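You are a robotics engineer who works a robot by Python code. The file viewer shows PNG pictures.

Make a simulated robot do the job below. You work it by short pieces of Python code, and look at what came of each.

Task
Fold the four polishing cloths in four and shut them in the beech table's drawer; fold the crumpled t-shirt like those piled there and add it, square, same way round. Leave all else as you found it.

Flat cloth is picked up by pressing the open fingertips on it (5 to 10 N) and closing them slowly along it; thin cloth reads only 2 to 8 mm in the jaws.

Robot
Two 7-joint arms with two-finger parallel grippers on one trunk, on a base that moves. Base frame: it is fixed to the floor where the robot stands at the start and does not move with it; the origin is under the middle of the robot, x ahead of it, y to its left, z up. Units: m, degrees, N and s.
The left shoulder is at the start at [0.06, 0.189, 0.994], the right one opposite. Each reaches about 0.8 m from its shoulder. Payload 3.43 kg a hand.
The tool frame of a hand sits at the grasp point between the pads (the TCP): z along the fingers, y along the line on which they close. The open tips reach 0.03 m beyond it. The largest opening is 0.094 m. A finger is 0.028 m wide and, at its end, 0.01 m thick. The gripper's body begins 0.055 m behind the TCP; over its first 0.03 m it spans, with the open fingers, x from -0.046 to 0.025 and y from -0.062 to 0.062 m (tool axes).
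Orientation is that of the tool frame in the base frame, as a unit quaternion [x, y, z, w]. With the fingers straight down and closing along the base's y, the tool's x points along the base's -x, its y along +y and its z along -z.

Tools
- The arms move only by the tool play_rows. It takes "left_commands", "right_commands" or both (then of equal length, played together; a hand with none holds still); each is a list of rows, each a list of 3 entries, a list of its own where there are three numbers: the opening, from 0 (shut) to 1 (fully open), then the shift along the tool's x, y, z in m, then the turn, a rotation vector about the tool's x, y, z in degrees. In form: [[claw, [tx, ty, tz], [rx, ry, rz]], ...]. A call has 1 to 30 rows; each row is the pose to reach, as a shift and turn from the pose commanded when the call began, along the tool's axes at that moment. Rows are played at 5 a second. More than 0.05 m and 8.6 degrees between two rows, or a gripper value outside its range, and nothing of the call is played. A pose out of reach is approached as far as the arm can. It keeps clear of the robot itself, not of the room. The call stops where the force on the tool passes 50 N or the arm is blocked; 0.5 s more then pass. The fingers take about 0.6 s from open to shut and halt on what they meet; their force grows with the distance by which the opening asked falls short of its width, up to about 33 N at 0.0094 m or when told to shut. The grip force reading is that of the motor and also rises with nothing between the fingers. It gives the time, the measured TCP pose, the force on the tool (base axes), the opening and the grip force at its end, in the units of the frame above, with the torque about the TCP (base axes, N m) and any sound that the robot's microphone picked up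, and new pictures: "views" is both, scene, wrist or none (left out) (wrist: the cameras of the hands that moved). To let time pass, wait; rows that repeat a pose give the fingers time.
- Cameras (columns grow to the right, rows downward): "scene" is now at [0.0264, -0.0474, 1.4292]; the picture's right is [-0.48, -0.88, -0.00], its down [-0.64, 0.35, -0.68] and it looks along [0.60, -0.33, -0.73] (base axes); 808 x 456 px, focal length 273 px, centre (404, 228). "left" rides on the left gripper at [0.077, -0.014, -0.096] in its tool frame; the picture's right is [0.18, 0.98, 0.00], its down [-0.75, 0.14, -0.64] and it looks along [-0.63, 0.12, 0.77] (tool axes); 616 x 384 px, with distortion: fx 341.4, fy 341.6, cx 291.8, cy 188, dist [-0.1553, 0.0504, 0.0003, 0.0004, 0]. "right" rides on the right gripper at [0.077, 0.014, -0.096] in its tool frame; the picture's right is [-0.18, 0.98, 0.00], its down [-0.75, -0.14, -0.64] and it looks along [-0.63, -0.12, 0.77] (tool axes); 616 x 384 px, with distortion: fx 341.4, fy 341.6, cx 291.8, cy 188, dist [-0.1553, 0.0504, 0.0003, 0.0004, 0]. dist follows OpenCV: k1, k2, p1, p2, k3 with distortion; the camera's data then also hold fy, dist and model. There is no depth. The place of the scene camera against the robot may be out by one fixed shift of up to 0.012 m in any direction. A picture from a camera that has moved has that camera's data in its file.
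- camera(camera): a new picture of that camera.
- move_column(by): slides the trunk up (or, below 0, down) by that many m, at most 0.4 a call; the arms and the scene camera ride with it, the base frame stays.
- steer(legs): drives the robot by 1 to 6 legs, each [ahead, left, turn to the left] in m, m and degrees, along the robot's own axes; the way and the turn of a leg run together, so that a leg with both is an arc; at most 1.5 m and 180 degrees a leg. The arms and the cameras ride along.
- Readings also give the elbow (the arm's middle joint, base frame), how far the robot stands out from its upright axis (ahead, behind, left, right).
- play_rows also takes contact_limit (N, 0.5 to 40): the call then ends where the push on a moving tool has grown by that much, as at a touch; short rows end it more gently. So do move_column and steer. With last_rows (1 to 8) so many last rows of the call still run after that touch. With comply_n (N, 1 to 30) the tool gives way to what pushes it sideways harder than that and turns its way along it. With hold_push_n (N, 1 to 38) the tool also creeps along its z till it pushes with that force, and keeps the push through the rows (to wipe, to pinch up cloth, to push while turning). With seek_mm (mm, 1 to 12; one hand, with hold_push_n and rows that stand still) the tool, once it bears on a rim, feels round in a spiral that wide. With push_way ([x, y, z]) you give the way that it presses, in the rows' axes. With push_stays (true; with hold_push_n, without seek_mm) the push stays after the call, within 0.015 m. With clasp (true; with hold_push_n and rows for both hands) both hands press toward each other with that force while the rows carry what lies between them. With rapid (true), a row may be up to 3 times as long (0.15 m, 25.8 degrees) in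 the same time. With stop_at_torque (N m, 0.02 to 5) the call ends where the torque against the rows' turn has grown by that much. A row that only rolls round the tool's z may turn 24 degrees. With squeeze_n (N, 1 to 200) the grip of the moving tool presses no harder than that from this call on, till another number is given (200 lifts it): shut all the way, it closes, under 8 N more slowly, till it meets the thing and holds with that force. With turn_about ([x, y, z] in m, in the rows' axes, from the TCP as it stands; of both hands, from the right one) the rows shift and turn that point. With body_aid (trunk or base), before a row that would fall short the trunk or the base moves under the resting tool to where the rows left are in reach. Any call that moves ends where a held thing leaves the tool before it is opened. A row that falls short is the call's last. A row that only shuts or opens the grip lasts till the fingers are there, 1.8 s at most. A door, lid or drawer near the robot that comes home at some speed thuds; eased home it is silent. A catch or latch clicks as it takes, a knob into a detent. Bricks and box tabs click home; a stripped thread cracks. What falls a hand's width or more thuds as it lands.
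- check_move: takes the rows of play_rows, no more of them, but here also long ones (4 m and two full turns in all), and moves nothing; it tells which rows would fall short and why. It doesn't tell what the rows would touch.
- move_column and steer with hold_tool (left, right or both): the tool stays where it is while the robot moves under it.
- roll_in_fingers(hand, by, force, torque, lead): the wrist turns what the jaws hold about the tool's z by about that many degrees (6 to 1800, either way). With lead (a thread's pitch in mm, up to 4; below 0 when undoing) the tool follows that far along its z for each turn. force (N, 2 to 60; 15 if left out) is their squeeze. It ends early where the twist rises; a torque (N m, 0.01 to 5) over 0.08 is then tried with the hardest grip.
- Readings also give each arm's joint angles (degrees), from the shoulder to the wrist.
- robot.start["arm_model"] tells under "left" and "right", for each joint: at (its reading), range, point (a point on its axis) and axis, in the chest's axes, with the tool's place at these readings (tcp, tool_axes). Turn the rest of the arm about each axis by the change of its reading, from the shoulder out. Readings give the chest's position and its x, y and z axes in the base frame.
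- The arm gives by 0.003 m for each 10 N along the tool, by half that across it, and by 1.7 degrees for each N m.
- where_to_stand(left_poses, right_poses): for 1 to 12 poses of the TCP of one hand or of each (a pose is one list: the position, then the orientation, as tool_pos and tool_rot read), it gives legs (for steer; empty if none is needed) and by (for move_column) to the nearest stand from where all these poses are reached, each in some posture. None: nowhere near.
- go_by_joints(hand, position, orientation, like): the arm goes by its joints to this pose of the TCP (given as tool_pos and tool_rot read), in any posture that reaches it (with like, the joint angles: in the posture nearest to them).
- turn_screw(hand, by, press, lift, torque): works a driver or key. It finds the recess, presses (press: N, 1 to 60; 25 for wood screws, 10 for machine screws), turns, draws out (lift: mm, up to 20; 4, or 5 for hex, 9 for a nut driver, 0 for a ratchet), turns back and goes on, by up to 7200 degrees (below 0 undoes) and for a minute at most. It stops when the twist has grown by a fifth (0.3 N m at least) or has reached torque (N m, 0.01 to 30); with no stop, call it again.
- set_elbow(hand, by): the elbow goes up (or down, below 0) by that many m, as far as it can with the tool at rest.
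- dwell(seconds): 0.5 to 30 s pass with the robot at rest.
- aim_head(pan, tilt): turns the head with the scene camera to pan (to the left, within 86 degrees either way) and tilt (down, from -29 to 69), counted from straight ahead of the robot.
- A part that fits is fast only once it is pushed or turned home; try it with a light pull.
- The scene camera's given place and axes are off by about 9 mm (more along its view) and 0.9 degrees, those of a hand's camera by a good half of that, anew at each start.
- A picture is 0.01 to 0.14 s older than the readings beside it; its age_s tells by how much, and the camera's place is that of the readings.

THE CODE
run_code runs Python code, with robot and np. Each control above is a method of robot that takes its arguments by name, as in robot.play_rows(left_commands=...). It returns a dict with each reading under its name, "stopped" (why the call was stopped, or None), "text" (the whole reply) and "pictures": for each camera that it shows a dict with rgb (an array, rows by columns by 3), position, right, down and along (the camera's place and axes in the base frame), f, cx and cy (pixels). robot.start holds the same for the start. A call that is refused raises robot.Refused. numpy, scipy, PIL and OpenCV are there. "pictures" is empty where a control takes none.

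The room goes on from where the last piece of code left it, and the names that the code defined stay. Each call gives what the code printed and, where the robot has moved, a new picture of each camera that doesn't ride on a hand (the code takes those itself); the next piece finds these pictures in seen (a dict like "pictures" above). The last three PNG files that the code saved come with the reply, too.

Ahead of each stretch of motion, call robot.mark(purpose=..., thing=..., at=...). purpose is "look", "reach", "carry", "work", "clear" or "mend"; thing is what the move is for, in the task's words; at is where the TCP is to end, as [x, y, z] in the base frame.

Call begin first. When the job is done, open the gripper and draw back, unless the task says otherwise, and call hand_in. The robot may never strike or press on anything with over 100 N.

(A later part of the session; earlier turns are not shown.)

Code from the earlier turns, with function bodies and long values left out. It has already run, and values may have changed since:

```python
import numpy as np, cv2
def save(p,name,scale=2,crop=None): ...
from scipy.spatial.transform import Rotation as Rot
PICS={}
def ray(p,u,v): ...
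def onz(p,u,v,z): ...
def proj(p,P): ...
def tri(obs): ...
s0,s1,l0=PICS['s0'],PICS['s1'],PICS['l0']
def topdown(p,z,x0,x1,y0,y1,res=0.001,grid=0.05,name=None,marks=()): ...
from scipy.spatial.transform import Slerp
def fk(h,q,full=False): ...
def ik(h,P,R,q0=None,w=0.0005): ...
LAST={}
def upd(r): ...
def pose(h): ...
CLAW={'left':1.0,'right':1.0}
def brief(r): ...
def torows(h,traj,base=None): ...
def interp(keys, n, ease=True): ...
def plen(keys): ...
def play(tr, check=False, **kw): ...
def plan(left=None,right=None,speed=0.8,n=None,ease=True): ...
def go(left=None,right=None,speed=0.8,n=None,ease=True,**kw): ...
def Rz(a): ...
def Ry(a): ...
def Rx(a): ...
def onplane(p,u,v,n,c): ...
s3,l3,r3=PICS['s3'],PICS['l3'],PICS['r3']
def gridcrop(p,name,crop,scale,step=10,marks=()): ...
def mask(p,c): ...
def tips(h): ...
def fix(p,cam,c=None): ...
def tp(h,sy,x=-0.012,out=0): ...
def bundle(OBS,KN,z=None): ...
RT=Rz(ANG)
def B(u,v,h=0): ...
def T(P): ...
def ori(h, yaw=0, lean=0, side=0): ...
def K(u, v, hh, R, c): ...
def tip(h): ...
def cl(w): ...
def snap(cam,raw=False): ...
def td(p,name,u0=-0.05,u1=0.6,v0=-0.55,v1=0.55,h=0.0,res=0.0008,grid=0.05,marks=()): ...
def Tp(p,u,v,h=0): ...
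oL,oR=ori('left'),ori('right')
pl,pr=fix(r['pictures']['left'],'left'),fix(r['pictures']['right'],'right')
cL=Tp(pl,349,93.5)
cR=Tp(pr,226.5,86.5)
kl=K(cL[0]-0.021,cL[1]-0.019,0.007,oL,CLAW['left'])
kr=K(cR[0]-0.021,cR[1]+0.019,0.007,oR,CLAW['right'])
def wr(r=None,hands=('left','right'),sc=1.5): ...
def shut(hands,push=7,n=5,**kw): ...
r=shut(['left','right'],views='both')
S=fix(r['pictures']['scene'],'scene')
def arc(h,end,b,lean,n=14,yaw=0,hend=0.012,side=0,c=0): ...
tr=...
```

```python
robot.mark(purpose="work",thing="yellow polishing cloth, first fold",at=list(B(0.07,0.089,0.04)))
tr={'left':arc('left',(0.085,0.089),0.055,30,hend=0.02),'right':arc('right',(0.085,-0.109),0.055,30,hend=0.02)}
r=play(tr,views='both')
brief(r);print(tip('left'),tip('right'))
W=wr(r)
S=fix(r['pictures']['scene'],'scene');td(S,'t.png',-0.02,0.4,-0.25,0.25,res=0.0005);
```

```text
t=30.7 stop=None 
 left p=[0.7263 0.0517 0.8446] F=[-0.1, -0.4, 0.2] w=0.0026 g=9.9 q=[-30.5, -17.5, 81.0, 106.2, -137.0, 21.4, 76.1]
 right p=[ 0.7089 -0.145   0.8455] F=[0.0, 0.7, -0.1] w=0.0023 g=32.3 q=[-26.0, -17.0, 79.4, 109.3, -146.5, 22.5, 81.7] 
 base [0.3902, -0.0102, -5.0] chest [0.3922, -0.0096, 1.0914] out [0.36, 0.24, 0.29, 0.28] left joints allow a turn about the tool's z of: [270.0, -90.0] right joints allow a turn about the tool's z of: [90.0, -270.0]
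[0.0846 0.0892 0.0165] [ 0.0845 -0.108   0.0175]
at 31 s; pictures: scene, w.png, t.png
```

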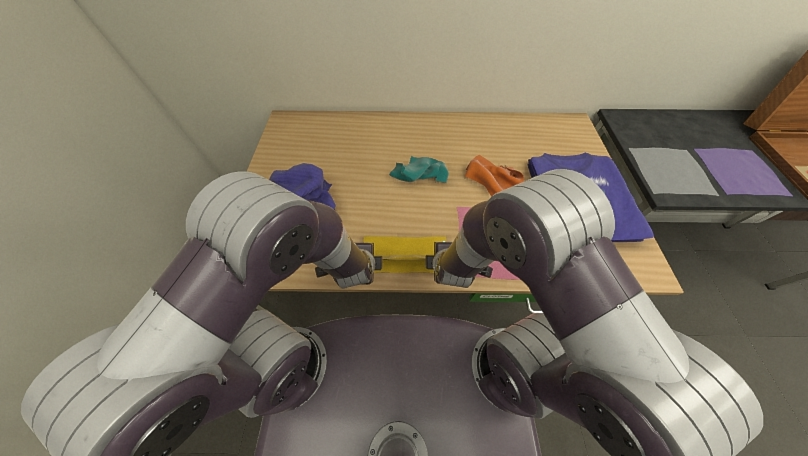

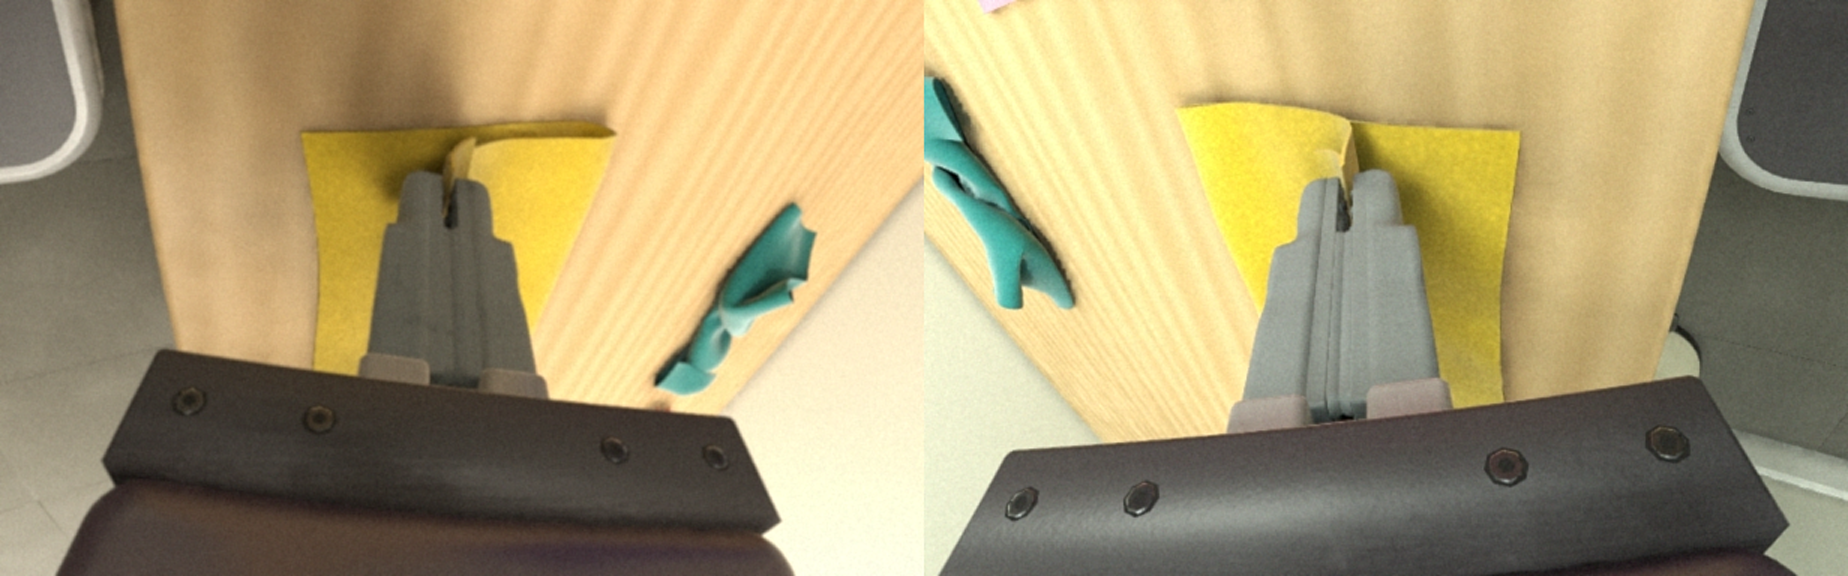

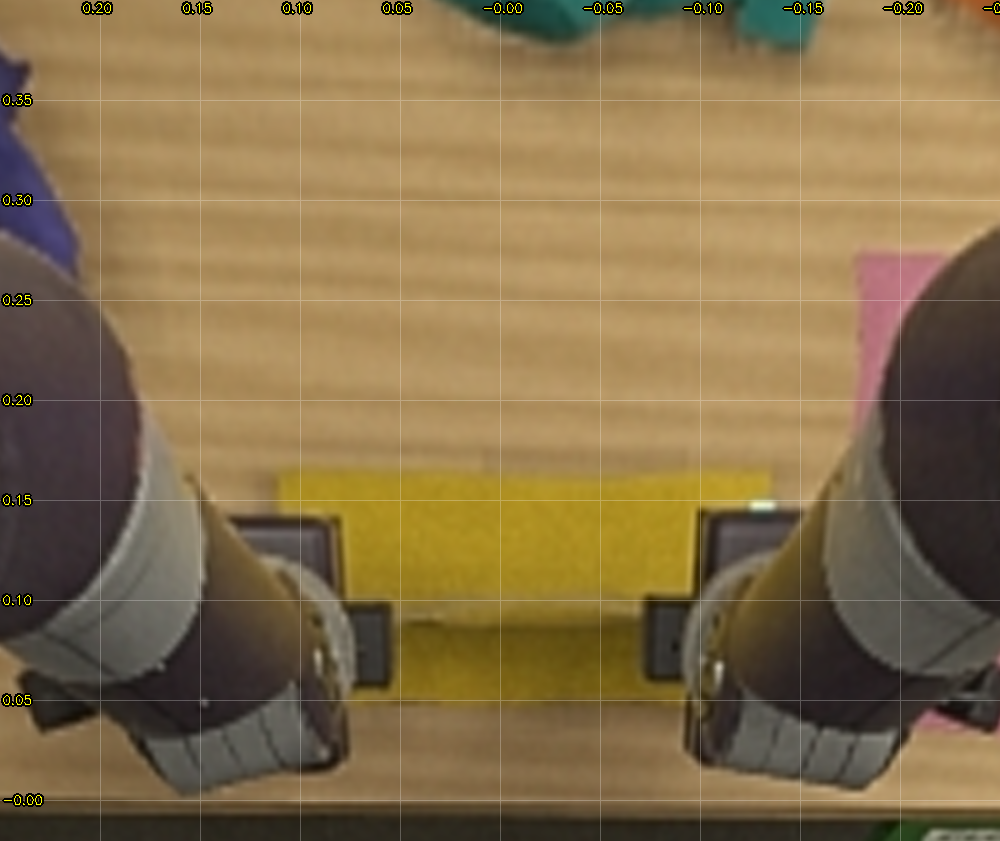

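```python
robot.mark(purpose="clear",thing="yellow polishing cloth",at=list(B(0.06,0.089,0.045)))
l30,r30=ori('left',0,30),ori('right',0,30)
r=go(left=[K(0.081,0.089,0.017,l30,0),K(0.076,0.089,0.019,l30,cl(0.03))],right=[K(0.081,-0.109,0.017,r30,0),K(0.076,-0.109,0.019,r30,cl(0.03))],n=3,ease=False,views='wrist')
brief(r);print(tip('left'),tip('right'))
W=wr(r)
```

```text
t=32.5 stop=None 
 left p=[0.7182 0.052  0.8472] F=[-0.1, 0.0, 0.0] w=0.0287 g=0.0 q=[-32.6, -15.9, 80.3, 108.0, -137.8, 24.2, 79.1]
 right p=[ 0.7006 -0.1453  0.8474] F=[0.3, 0.2, -0.2] w=0.0287 g=0.1 q=[-27.2, -16.2, 79.4, 110.5, -146.4, 24.2, 82.9] 
 base [0.3902, -0.0102, -5.0] chest [0.3922, -0.0098, 1.0976] out [0.36, 0.24, 0.29, 0.28] left joints allow a turn about the tool's z of: [270.0, -90.0] right joints allow a turn about the tool's z of: [90.0, -270.0]
[0.0767 0.089  0.0193] [ 0.0761 -0.1093  0.0193]
at 33 s; pictures: scene, w.png
```

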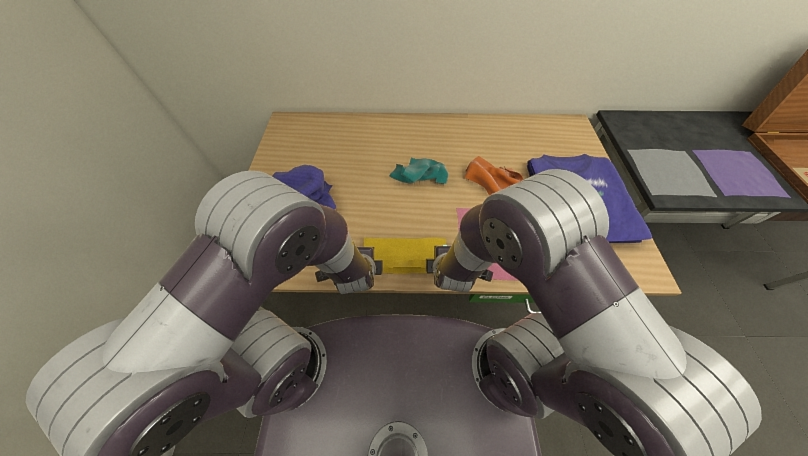

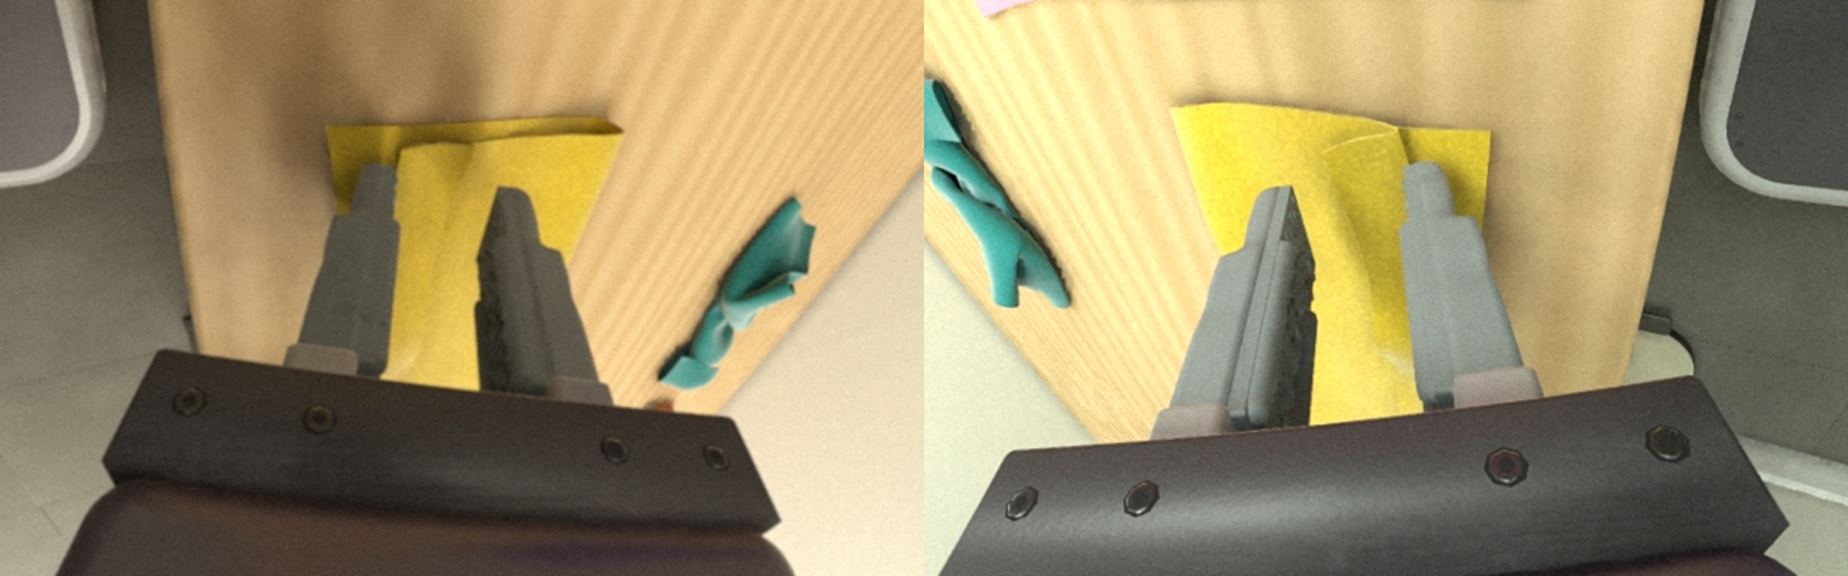

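```python
k=1.5
print('L corner bottom',Tp(W['left'],327/k,126/k),'hem fold',Tp(W['left'],400/k,149/k,0.005),'flap edge',Tp(W['left'],470/k,144/k,0.008),'fold',Tp(W['left'],623/k,132/k,0.003))
print('R corner bottom',Tp(W['right'],(1491-924)/k,131/k),'hem fold',Tp(W['right'],(1397-924)/k,128/k,0.005),'flap edge',Tp(W['right'],(1324-924)/k,151/k,0.008),'fold',Tp(W['right'],(1171-924)/k,108/k,0.003))
save(W['left'],'a.png',5,(200,60,430,270));save(W['right'],'b.png',5,(150,50,400,290))
```

```text
L corner bottom [0.0501 0.1053 0.    ] hem fold [0.0712 0.0989 0.005 ] flap edge [0.0939 0.1003 0.008 ] fold [0.1735 0.0982 0.003 ]
R corner bottom [ 0.0411 -0.1277  0.    ] hem fold [ 0.0658 -0.1293  0.005 ] flap edge [ 0.0901 -0.1221  0.008 ] fold [ 0.1595 -0.1332  0.003 ]
at 33 s; pictures: a.png, b.png
```

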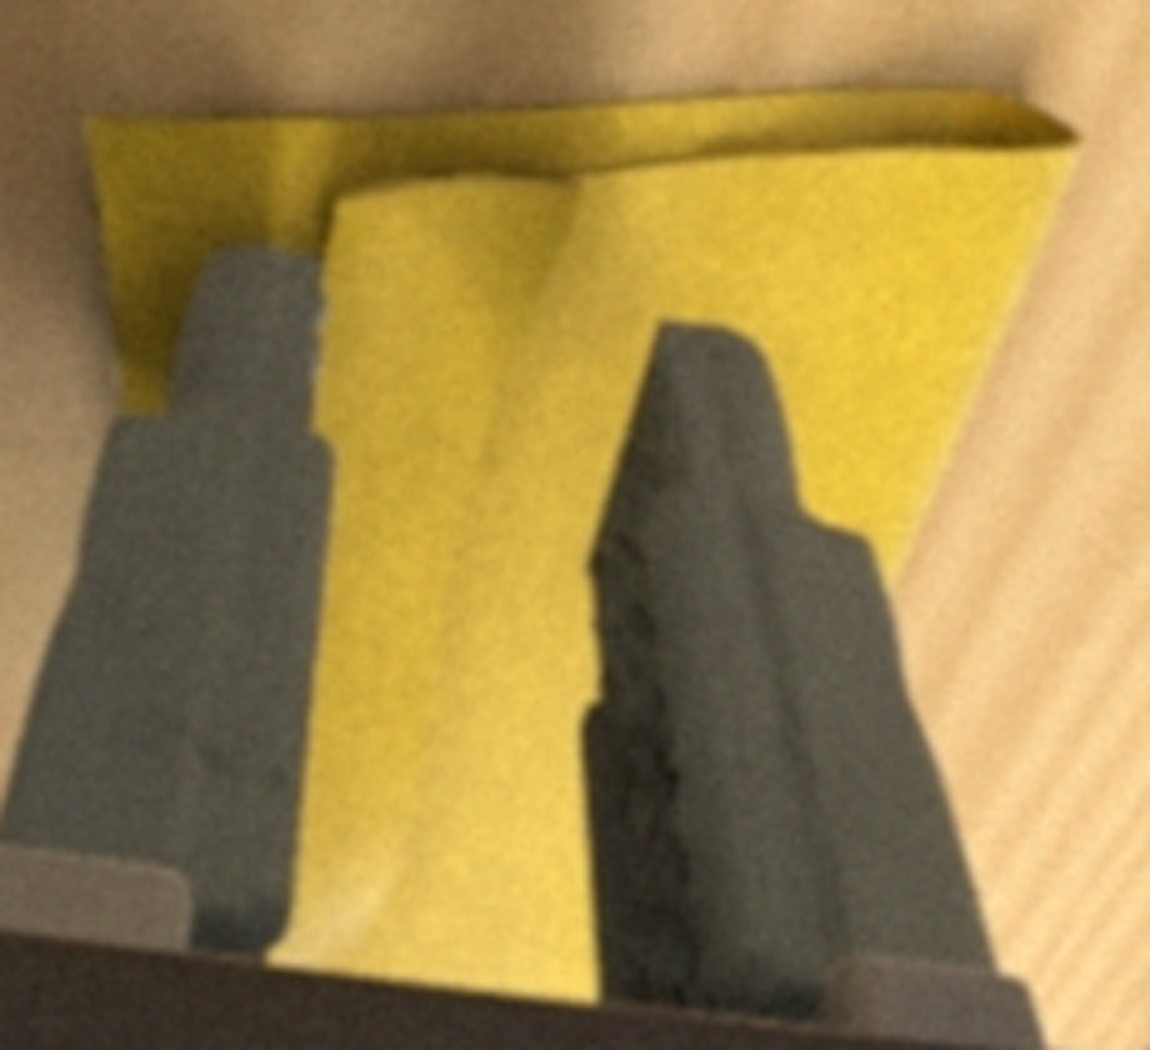

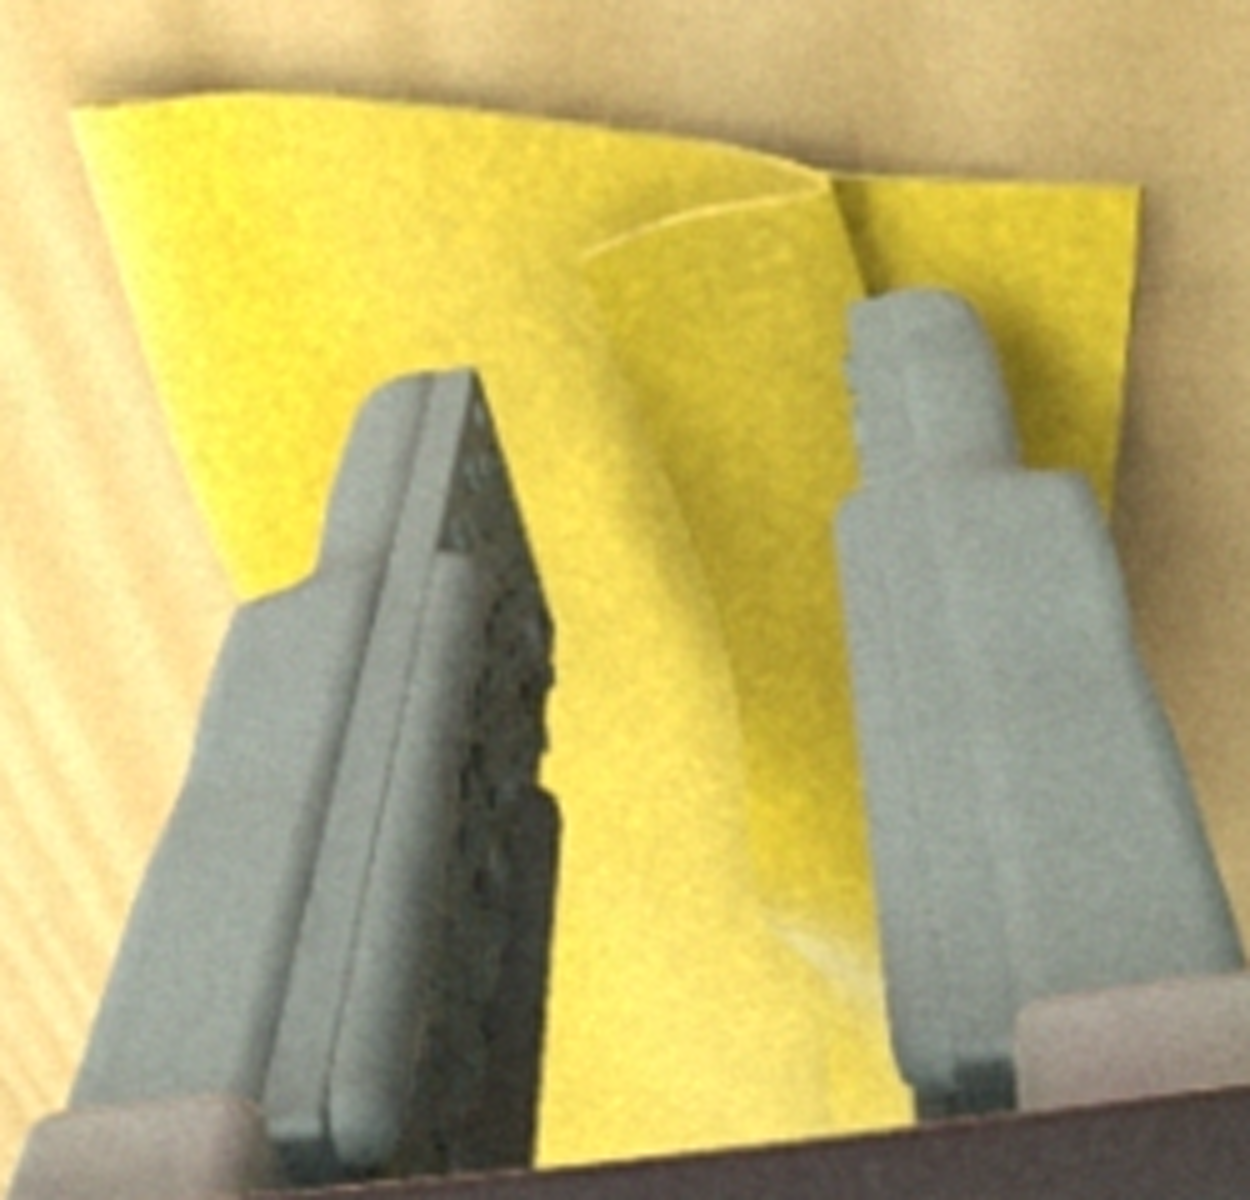

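```python
robot.mark(purpose="work",thing="yellow polishing cloth, smooth the hem",at=list(B(0.02,0.089,0.04)))
def sweepkeys(h,v,hh):
    c=cl(0.046)
    return [K(0.08,v,0.014,ori(h,0,15),c),K(0.083,v,hh+0.001,ori(h),c),K(0.06,v,hh,ori(h),c),K(0.025,v,hh,ori(h),c),K(0.018,v,0.035,ori(h),c)]
tr={}
for h,v,hh in(('left',0.089,0.0065),('right',-0.109,0.0055)):
    ks=[(*pose(h),CLAW[h])]+sweepkeys(h,v,hh)
    tr[h]=interp(ks[:3],6,False)+interp(ks[2:5],6,False)+interp(ks[4:],2,False)
c=play(tr,check=True)
if 'every row' in c['text']:
    r=play(tr,views='both');brief(r);print(tip('left'),tip('right'));W=wr(r)
```

```text
left hand would fall short: row 6 (row 6: the arm can't take that pose from this posture; short by 0.003 m and 4.0 degrees; another posture of the arm reaches the last pose; with body_aid the robot looks for a place from which the rows are in reach)
at 33 s; pictures: scene
```

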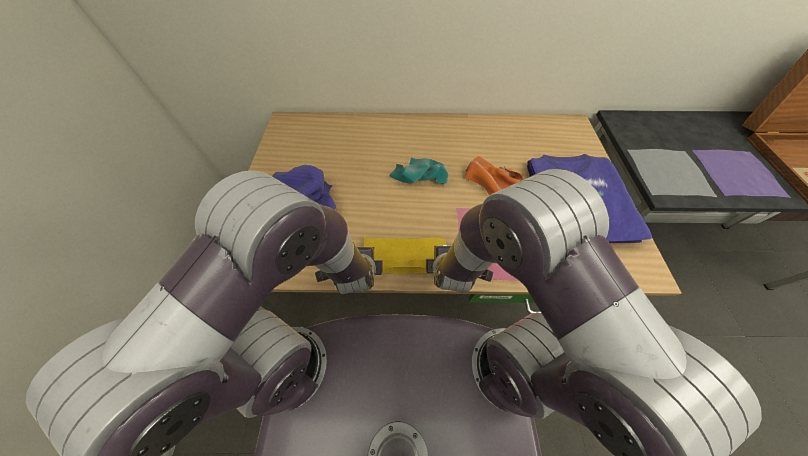

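```python
tr={}
for h,v,hh in(('left',0.089,0.0065),('right',-0.109,0.0055)):
    c=cl(0.046)
    ks=[(*pose(h),CLAW[h]),K(0.086,v,0.018,ori(h),c),K(0.084,v,hh,ori(h),c),K(0.025,v,hh,ori(h),c),K(0.018,v,0.035,ori(h),c)]
    tr[h]=interp(ks[:2],6,False)+interp(ks[1:3],2,False)+interp(ks[2:4],6,False)+interp(ks[3:],2,False)
c=play(tr,check=True)
r=play(tr,views='both');brief(r);print(tip('left'),tip('right'));W=wr(r)
```

```text
every row is in reach
t=40.0 stop=None 
 left p=[0.6744 0.0563 0.8665] F=[0.1, -0.5, 0.1] w=0.0455 g=0.0 q=[-24.5, 28.6, 7.8, 143.1, -1.1, 0.2, -64.3]
 right p=[ 0.6575 -0.1412  0.8668] F=[0.2, 0.1, -0.1] w=0.0455 g=0.0 q=[-20.9, 2.9, 45.6, 121.8, -1.5, 9.6, -67.8] 
 base [0.3902, -0.0102, -5.0] chest [0.3927, -0.01, 1.0951] out [0.34, 0.24, 0.28, 0.27] left joints allow a turn about the tool's z of: [100.0, -240.0] right joints allow a turn about the tool's z of: [240.0, -260.0]
[0.0177 0.0892 0.0345] [ 0.018  -0.109   0.0348]
at 40 s; pictures: scene, w.png
```

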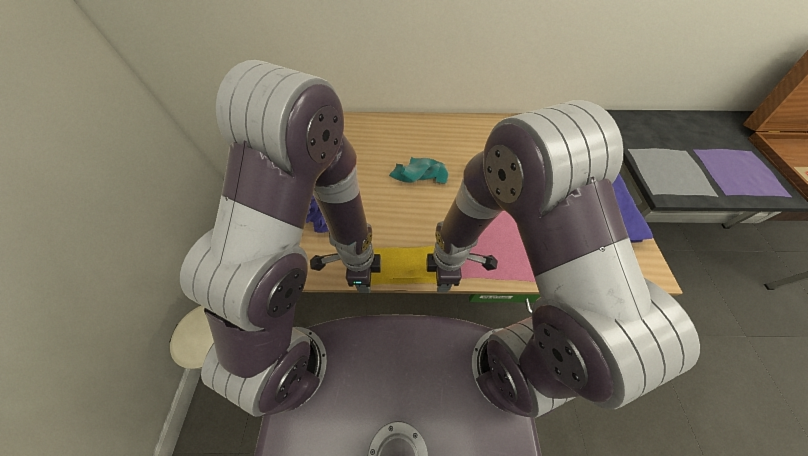

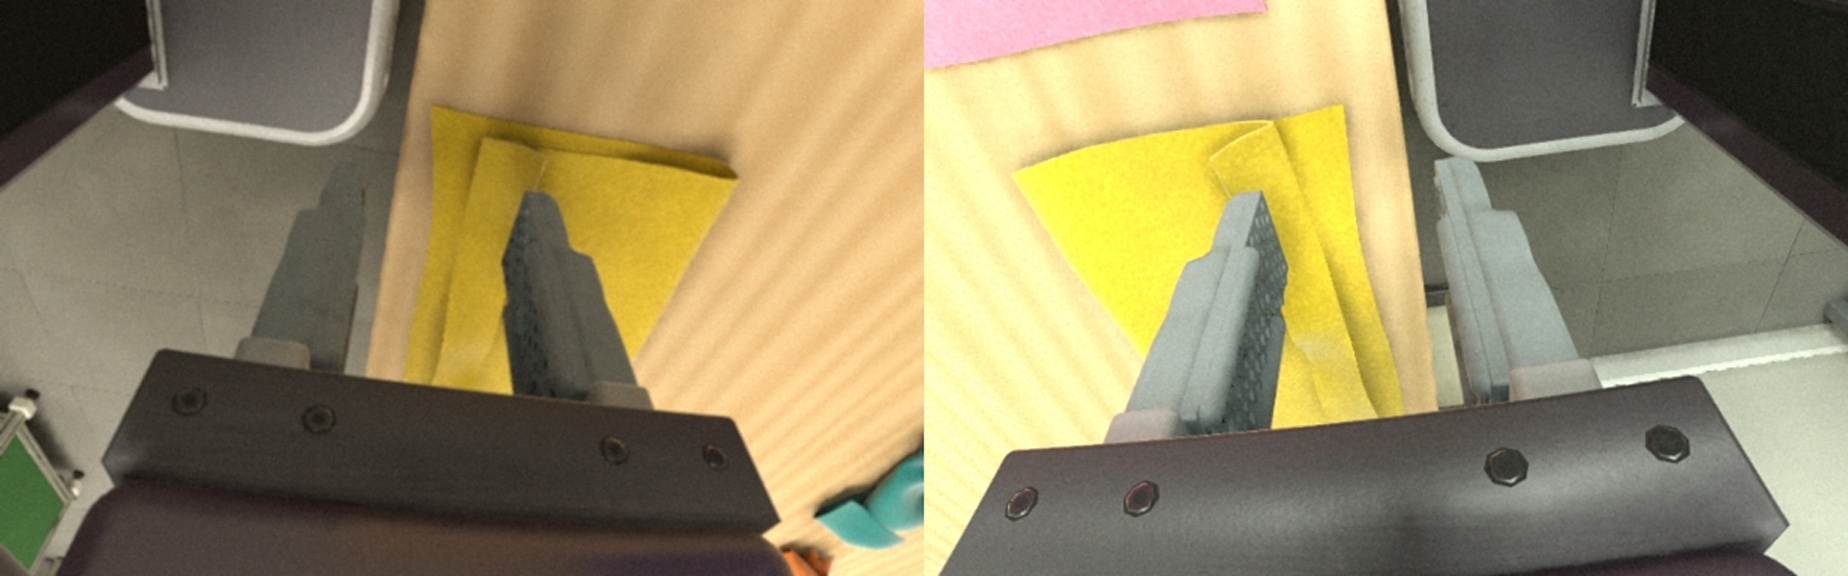

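```python
s4=snap('scene',True);PICS['s4']=s4
gridcrop(s0,'a.png',(350,185,470,245),10);gridcrop(s1,'b.png',(480,250,650,310),8);gridcrop(s3,'c.png',(460,280,660,330),8)
```

```text
at 40 s; pictures: a.png, b.png, c.png
```

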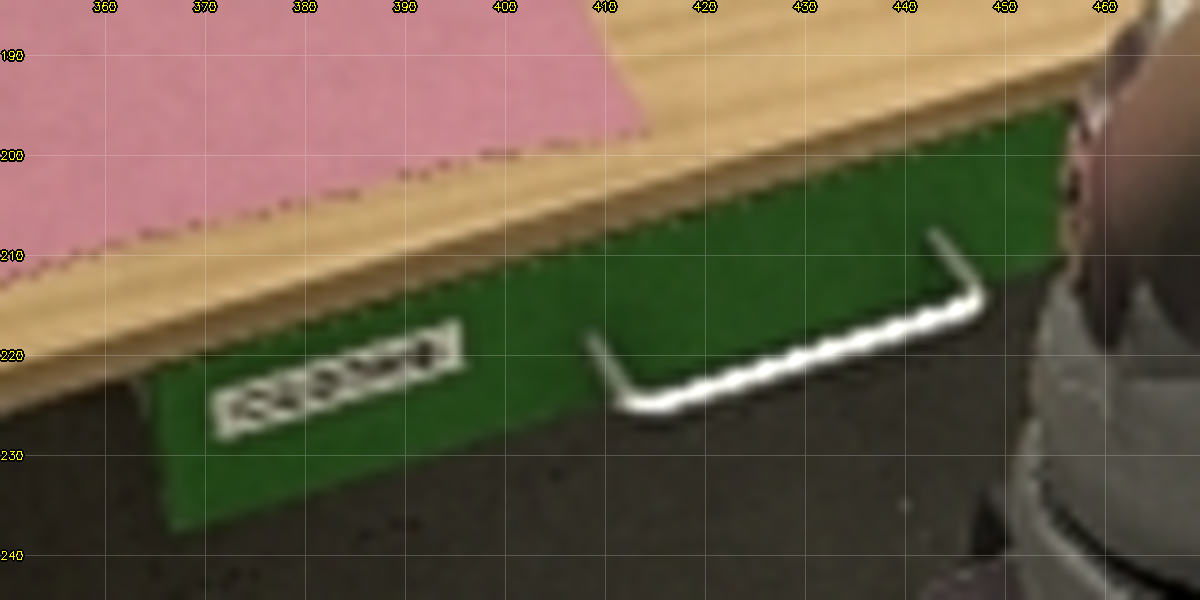

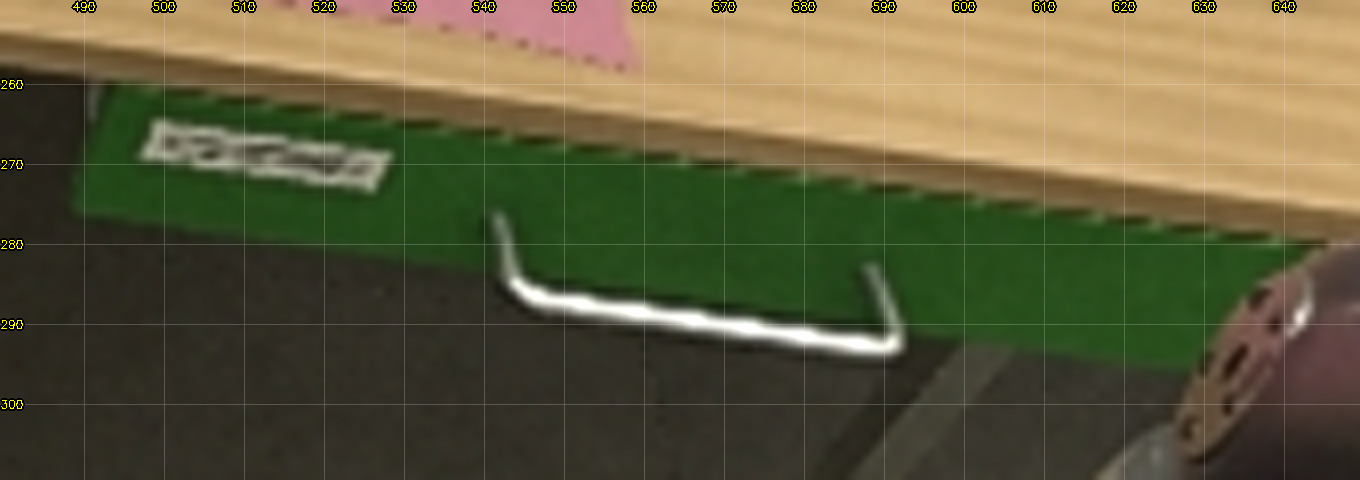

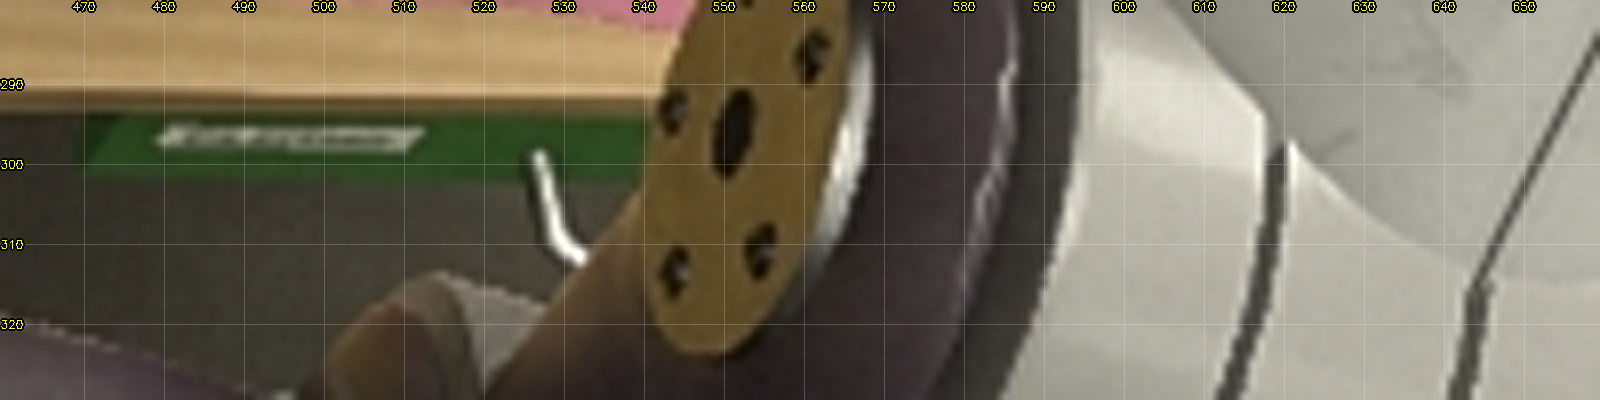

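```python
S0,S1,S3=fix(s0,'scene'),fix(s1,'scene'),fix(s3,'scene')
def tt(o):
    X,e=tri(o);print(T(X),e);return T(X)
a=tt([(S0,408.5,218),(S1,541.5,276.5),(S3,526.5,298.5)])
b=tt([(S0,412.7,225.2),(S1,544,286),(S3,529.7,311.5)])
c=tt([(S0,366.7,238),(S1,488.5,276),(S3,470,301.7)])
for p,u,v in[(S0,448.3,214.6),(S1,592.5,293.3),(S0,430,220.3),(S1,568,290.2)]: print(Tp(p,u,v,b[2]))
print(Tp(S1,588,282.7,a[2]))
print('robot',T([*LAST['robot x, y, heading'][:2],0]))
```

```text
[-0.0037 -0.3665 -0.0667] [array([0.2, 0.3]), array([-0.1, -0.4]), array([-0.,  0.])]
[-0.0409 -0.3666 -0.0671] [array([0.4, 0.1]), array([-0.2, -0.4]), array([-0.2,  0.1])]
[-0.0036 -0.2073 -0.1008] [array([ 0.7, -0.1]), array([-0. , -0.3]), array([-0.8,  0.1])]
[-0.0434 -0.507  -0.0671]
[-0.0448 -0.507  -0.0671]
[-0.0427 -0.4325 -0.0671]
[-0.0458 -0.4365 -0.0671]
[-0.0056 -0.5057 -0.0667]
robot [-0.2597 -0.0017 -0.802 ]
at 40 s; pictures: none, as the robot has not moved
```

```python
r15=ori('right',0,15)
bar=np.array([-0.043,-0.437,-0.067]);zt=RT.T@r15[:,2]
pre=bar-0.03*zt;gr=bar+0.014*zt
robot.mark(purpose="reach",thing="drawer handle",at=list(K(*gr,r15,0)[0]))
tr=plan(left=[K(0.03,0.14,0.09,oL,cl(.046)),K(0.08,0.22,0.14,oL,cl(.046))],right=[K(-0.01,-0.17,0.06,oR,cl(.04)),K(-0.06,-0.38,0.04,r15,cl(.034)),K(*pre,r15,cl(.034))])
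play(tr,check=True)
r=play(tr,views='wrist');brief(r);print(tip('right'))
p=fix(r['pictures']['right'],'right')
gridcrop(p,'r.png',(0,0,616,384),2,40,marks=[B(-0.043,v,-0.067) for v in(-0.367,-0.4,-0.437,-0.47,-0.507)]+[B(0,-0.45,0),B(0,-0.55,0)])
```

```text
right hand would fall short: row 6, 7, 8, 9, 10, 11, 12 (row 6: joint 2, 7 at its end (1 is at the shoulder); short by 0.01 m and 1.0 degrees; another posture of the arm reaches the last pose; with body_aid the robot looks for a place from which the rows are in reach)
t=43.7 stop=None 
 left p=[0.6978 0.1168 0.929 ] F=[-0.2, -0.3, 0.3] w=0.0455 g=0.0 q=[-8.8, 6.5, 18.4, 136.5, -0.4, 18.3, -80.7]
 right p=[ 0.5868 -0.3056  0.8816] F=[0.2, 0.3, -0.1] w=0.0356 g=0.0 q=[34.0, 8.7, 27.3, 148.3, -23.5, -11.3, -100.6] 
 base [0.3902, -0.0102, -5.0] chest [0.3922, -0.0103, 1.0921] out [0.34, 0.24, 0.26, 0.38] right hand out of reach, approached as far as the arm can: row 6 (row 6: joint 2, 7 at its end (1 is at the shoulder); short by 0.01 m and 1.0 degrees) left joints allow a turn about the tool's z of: [90.0, -250.0] right joints allow a turn about the tool's z of: [100.0, -180.0]
[-0.0341 -0.2787  0.0499]
at 44 s; pictures: scene, r.png
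```

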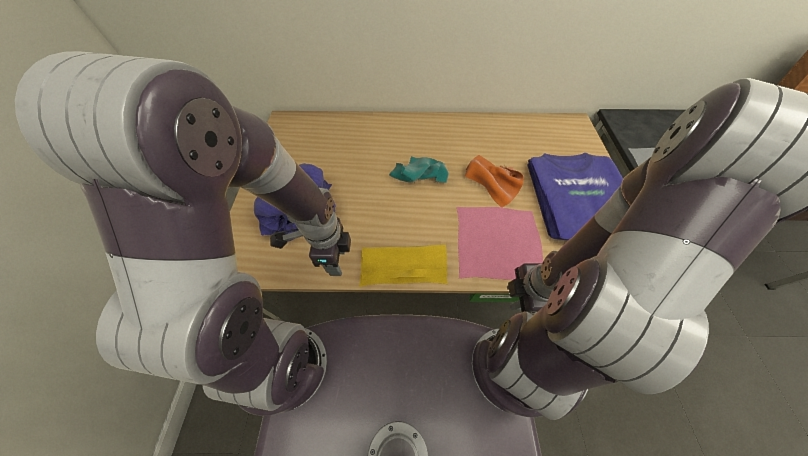

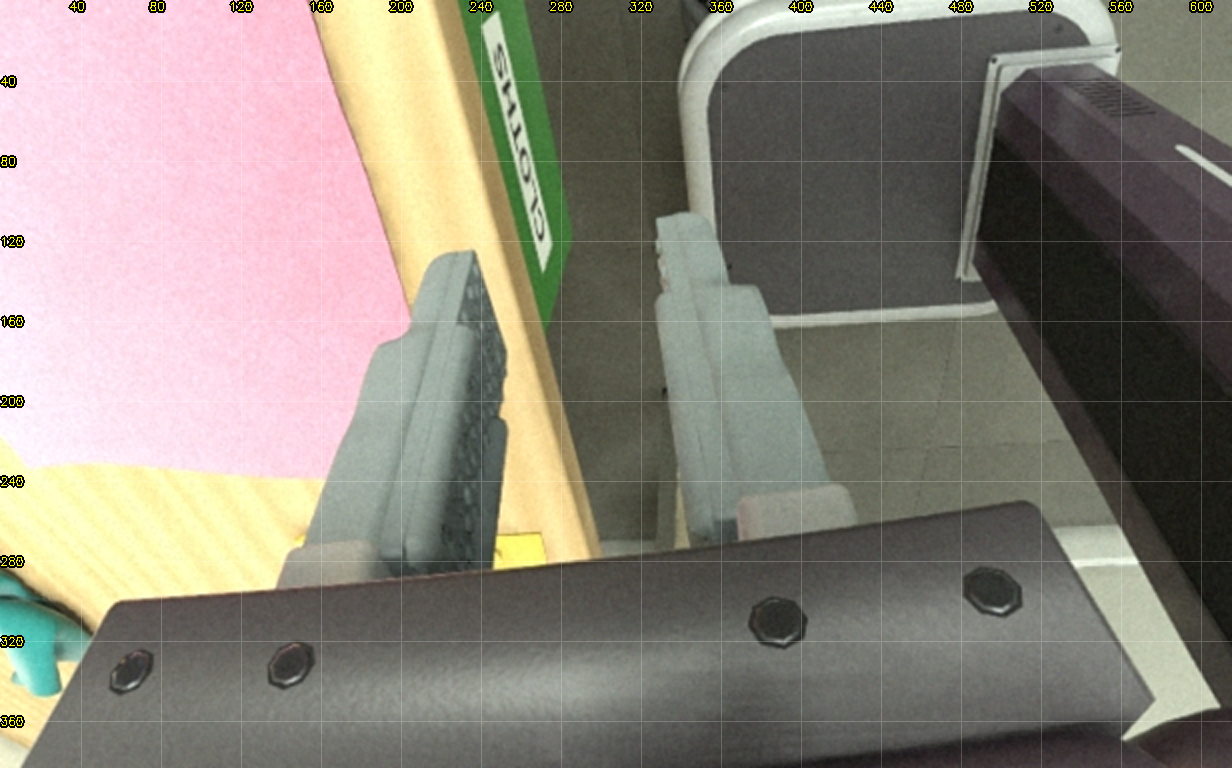

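```python
def chest():
    return np.array(LAST['chest position']),np.array(LAST['chest axes']).T
def myik(h,P,R,q0=None,dz=0,dbase=(0,0)):
    c,A=chest();c=c+[0,0,dz]+RT@np.array([*dbase,0])
    q,e,a=ik(h,A.T@(P-c),A.T@R,LAST[h+'_joint angles'] if q0 is None else q0)
    return np.round(q),round(e,4),round(a,1)
rh=ori('right',180,15)
for dz in(0,0.08):
    q=[60,20,20,120,0,20,30]
    for du in(0,-0.1,-0.2,-0.27):
        s=myik('right',K(gr[0]+du,gr[1],gr[2],rh,0)[0],rh,q,dz);q=s[0];print(dz,du,s)
def safe(tr,**kw):
    n=len(next(iter(tr.values())))
    c=robot.check_move(**{h+'_commands':torows(h,t if n<=30 else [t[int(i)] for i in np.linspace(0,n-1,30)]) for h,t in tr.items()})
    if 'every row is in reach' not in c['text']:
        print('NOT PLAYED:',c['text']);return None
    r=play(tr,**kw);brief(r);print('tips',tip('left'),tip('right'));return r
```

```text
0 0 (array([ 68.,  49.,  20., 122., -42., -21.,  62.]), np.float64(0.0), np.float64(0.0))
0 -0.1 (array([ 90.,  47.,  24., 123., -49., -20.,  46.]), np.float64(0.0), np.float64(0.0))
0 -0.2 (array([112.,  52.,  15., 124., -70., -15.,  46.]), np.float64(0.0), np.float64(0.0))
0 -0.27 (array([ 125.,   60.,    1.,  125., -104.,  -13.,   69.]), np.float64(0.0), np.float64(0.0))
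0.08 0 (array([ 68.,  62.,  26., 107., -36., -24.,  56.]), np.float64(0.0), np.float64(0.0))
0.08 -0.1 (array([ 90.,  60.,  30., 108., -42., -23.,  39.]), np.float64(0.0), np.float64(0.0))
0.08 -0.2 (array([112.,  63.,  24., 108., -58., -16.,  34.]), np.float64(0.0), np.float64(0.0))
0.08 -0.27 (array([125.,  71.,   8., 111., -85., -12.,  50.]), np.float64(0.0), np.float64(0.0))
at 44 s; pictures: none, as the robot has not moved
```

```python
r=upd(robot.move_column(by=0.07))
CLAW['right']=cl(.036)
tr=plan(right=[K(-0.03,-0.40,0.07,ori('right',-90,5),cl(.036)),K(-0.06,-0.437,0.0,ori('right',-165,14),cl(.036)),K(*pre,rh,cl(.036))],speed=0.95)
r=safe(tr,views='wrist')
if r:
    p=fix(r['pictures']['right'],'right')
    gridcrop(p,'r.png',(0,0,616,384),2,40,marks=[B(-0.043,v,-0.067) for v in(-0.367,-0.4,-0.437,-0.47,-0.507)]+[B(0,-0.45,0),B(0,-0.55,0)])
```

```text
t=51.7 stop=None 
 left p=[0.6979 0.1163 0.9994] F=[0.0, 0.0, 0.2] w=0.0455 g=0.0 q=[-8.7, 8.1, 14.5, 138.7, -0.4, 18.5, -80.8]
 right p=[ 0.5541 -0.46    0.7937] F=[0.0, 0.3, -0.1] w=0.0356 g=0.0 q=[70.3, 64.8, 0.5, 131.1, -34.5, -25.7, 52.1] 
 base [0.3902, -0.0102, -5.0] chest [0.3922, -0.0109, 1.1592] out [0.34, 0.24, 0.26, 0.54] right joints allow a turn about the tool's z of: [120.0, -310.0]
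tips [0.0359 0.1513 0.1674] [-0.0494 -0.4355 -0.0373]
at 52 s; pictures: scene, r.png
```

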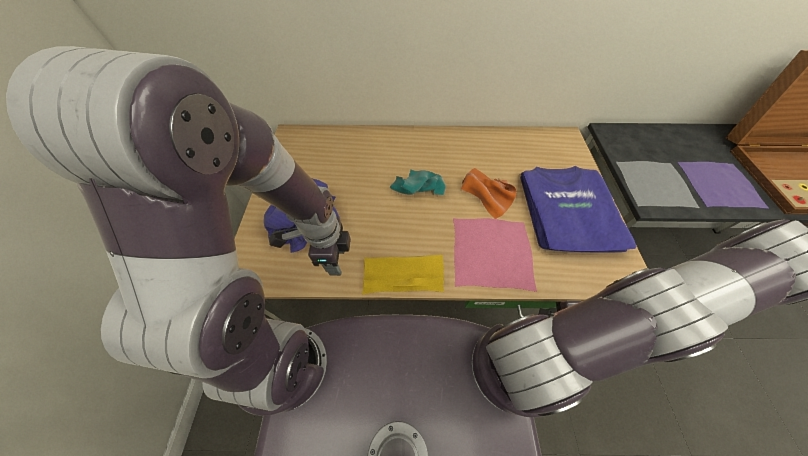

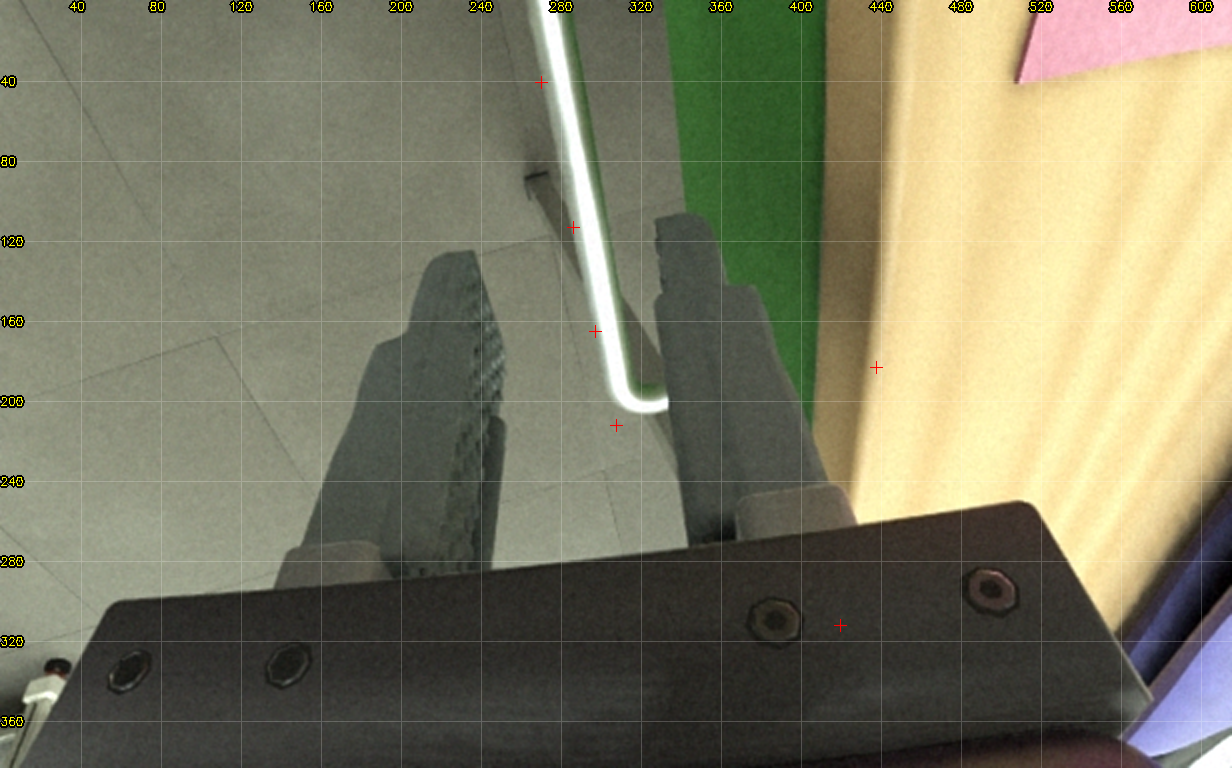

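```python
bar=np.array([-0.040,-0.434,-0.070]);gr=bar+0.015*zt
r=go(right=[K(*(bar-0.015*zt),rh,cl(.03)),K(*gr,rh,cl(.03))],n=4);brief(r)
r=upd(robot.play_rows(right_commands=[[0,[0,0,0],[0,0,0]]]));CLAW['right']=0;brief(r)
if r['right_width']>0.004 and not r['stopped']:
    robot.mark(purpose="work",thing="drawer, pull open",at=list(K(gr[0]-0.18,gr[1],gr[2],rh,0)[0]))
    t0=tip('right')
    r=safe(plan(right=[K(t0[0]-0.18,t0[1],t0[2],rh,0)],n=14),comply_n=8,views='wrist')
    if r: W=wr(r,('right',),2)
```

```text
t=52.9 stop=None 
 left p=[0.698  0.1161 0.9994] F=[0.1, -0.2, 0.1] w=0.0455 g=0.0 q=[-8.7, 8.1, 14.5, 138.7, -0.4, 18.5, -80.8]
 right p=[ 0.5677 -0.4595  0.746 ] F=[-0.2, 0.1, 0.2] w=0.0287 g=0.1 q=[67.4, 73.1, 2.0, 123.0, -31.4, -27.6, 51.7] 
 base [0.3902, -0.0102, -5.0] chest [0.3923, -0.0111, 1.1592] out [0.34, 0.24, 0.26, 0.55] right joints allow a turn about the tool's z of: [120.0, -230.0]
t=53.5 stop=None 
 left p=[0.6982 0.116  0.9993] F=[0.1, -0.2, 0.1] w=0.0455 g=0.0 q=[-8.8, 8.1, 14.5, 138.7, -0.5, 18.5, -80.7]
 right p=[ 0.5687 -0.4603  0.7463] F=[2.0, 0.8, 0.5] w=0.0096 g=32.6 q=[67.3, 73.1, 1.8, 122.9, -31.7, -27.3, 52.0] 
 base [0.3902, -0.0102, -5.0] chest [0.3926, -0.0109, 1.1592] out [0.34, 0.24, 0.26, 0.55] right joints allow a turn about the tool's z of: [120.0, -230.0]
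t=56.8 stop=None 
 left p=[0.6974 0.1164 0.9995] F=[0.3, -0.3, 0.2] w=0.0455 g=0.0 q=[-8.8, 8.1, 14.5, 138.7, -0.4, 18.5, -80.7]
 right p=[ 0.3891 -0.4432  0.7467] F=[3.7, 3.9, -0.3] w=0.0096 g=32.5 q=[108.0, 71.7, 5.2, 122.7, -45.7, -20.6, 25.0] 
 base [0.3902, -0.0102, -5.0] chest [0.3917, -0.0104, 1.1592] out [0.34, 0.24, 0.26, 0.56] right joints allow a turn about the tool's z of: [150.0, -280.0]
tips [0.0354 0.1512 0.1675] [-0.2152 -0.4331 -0.0842]
at 57 s; pictures: scene, w.png
```

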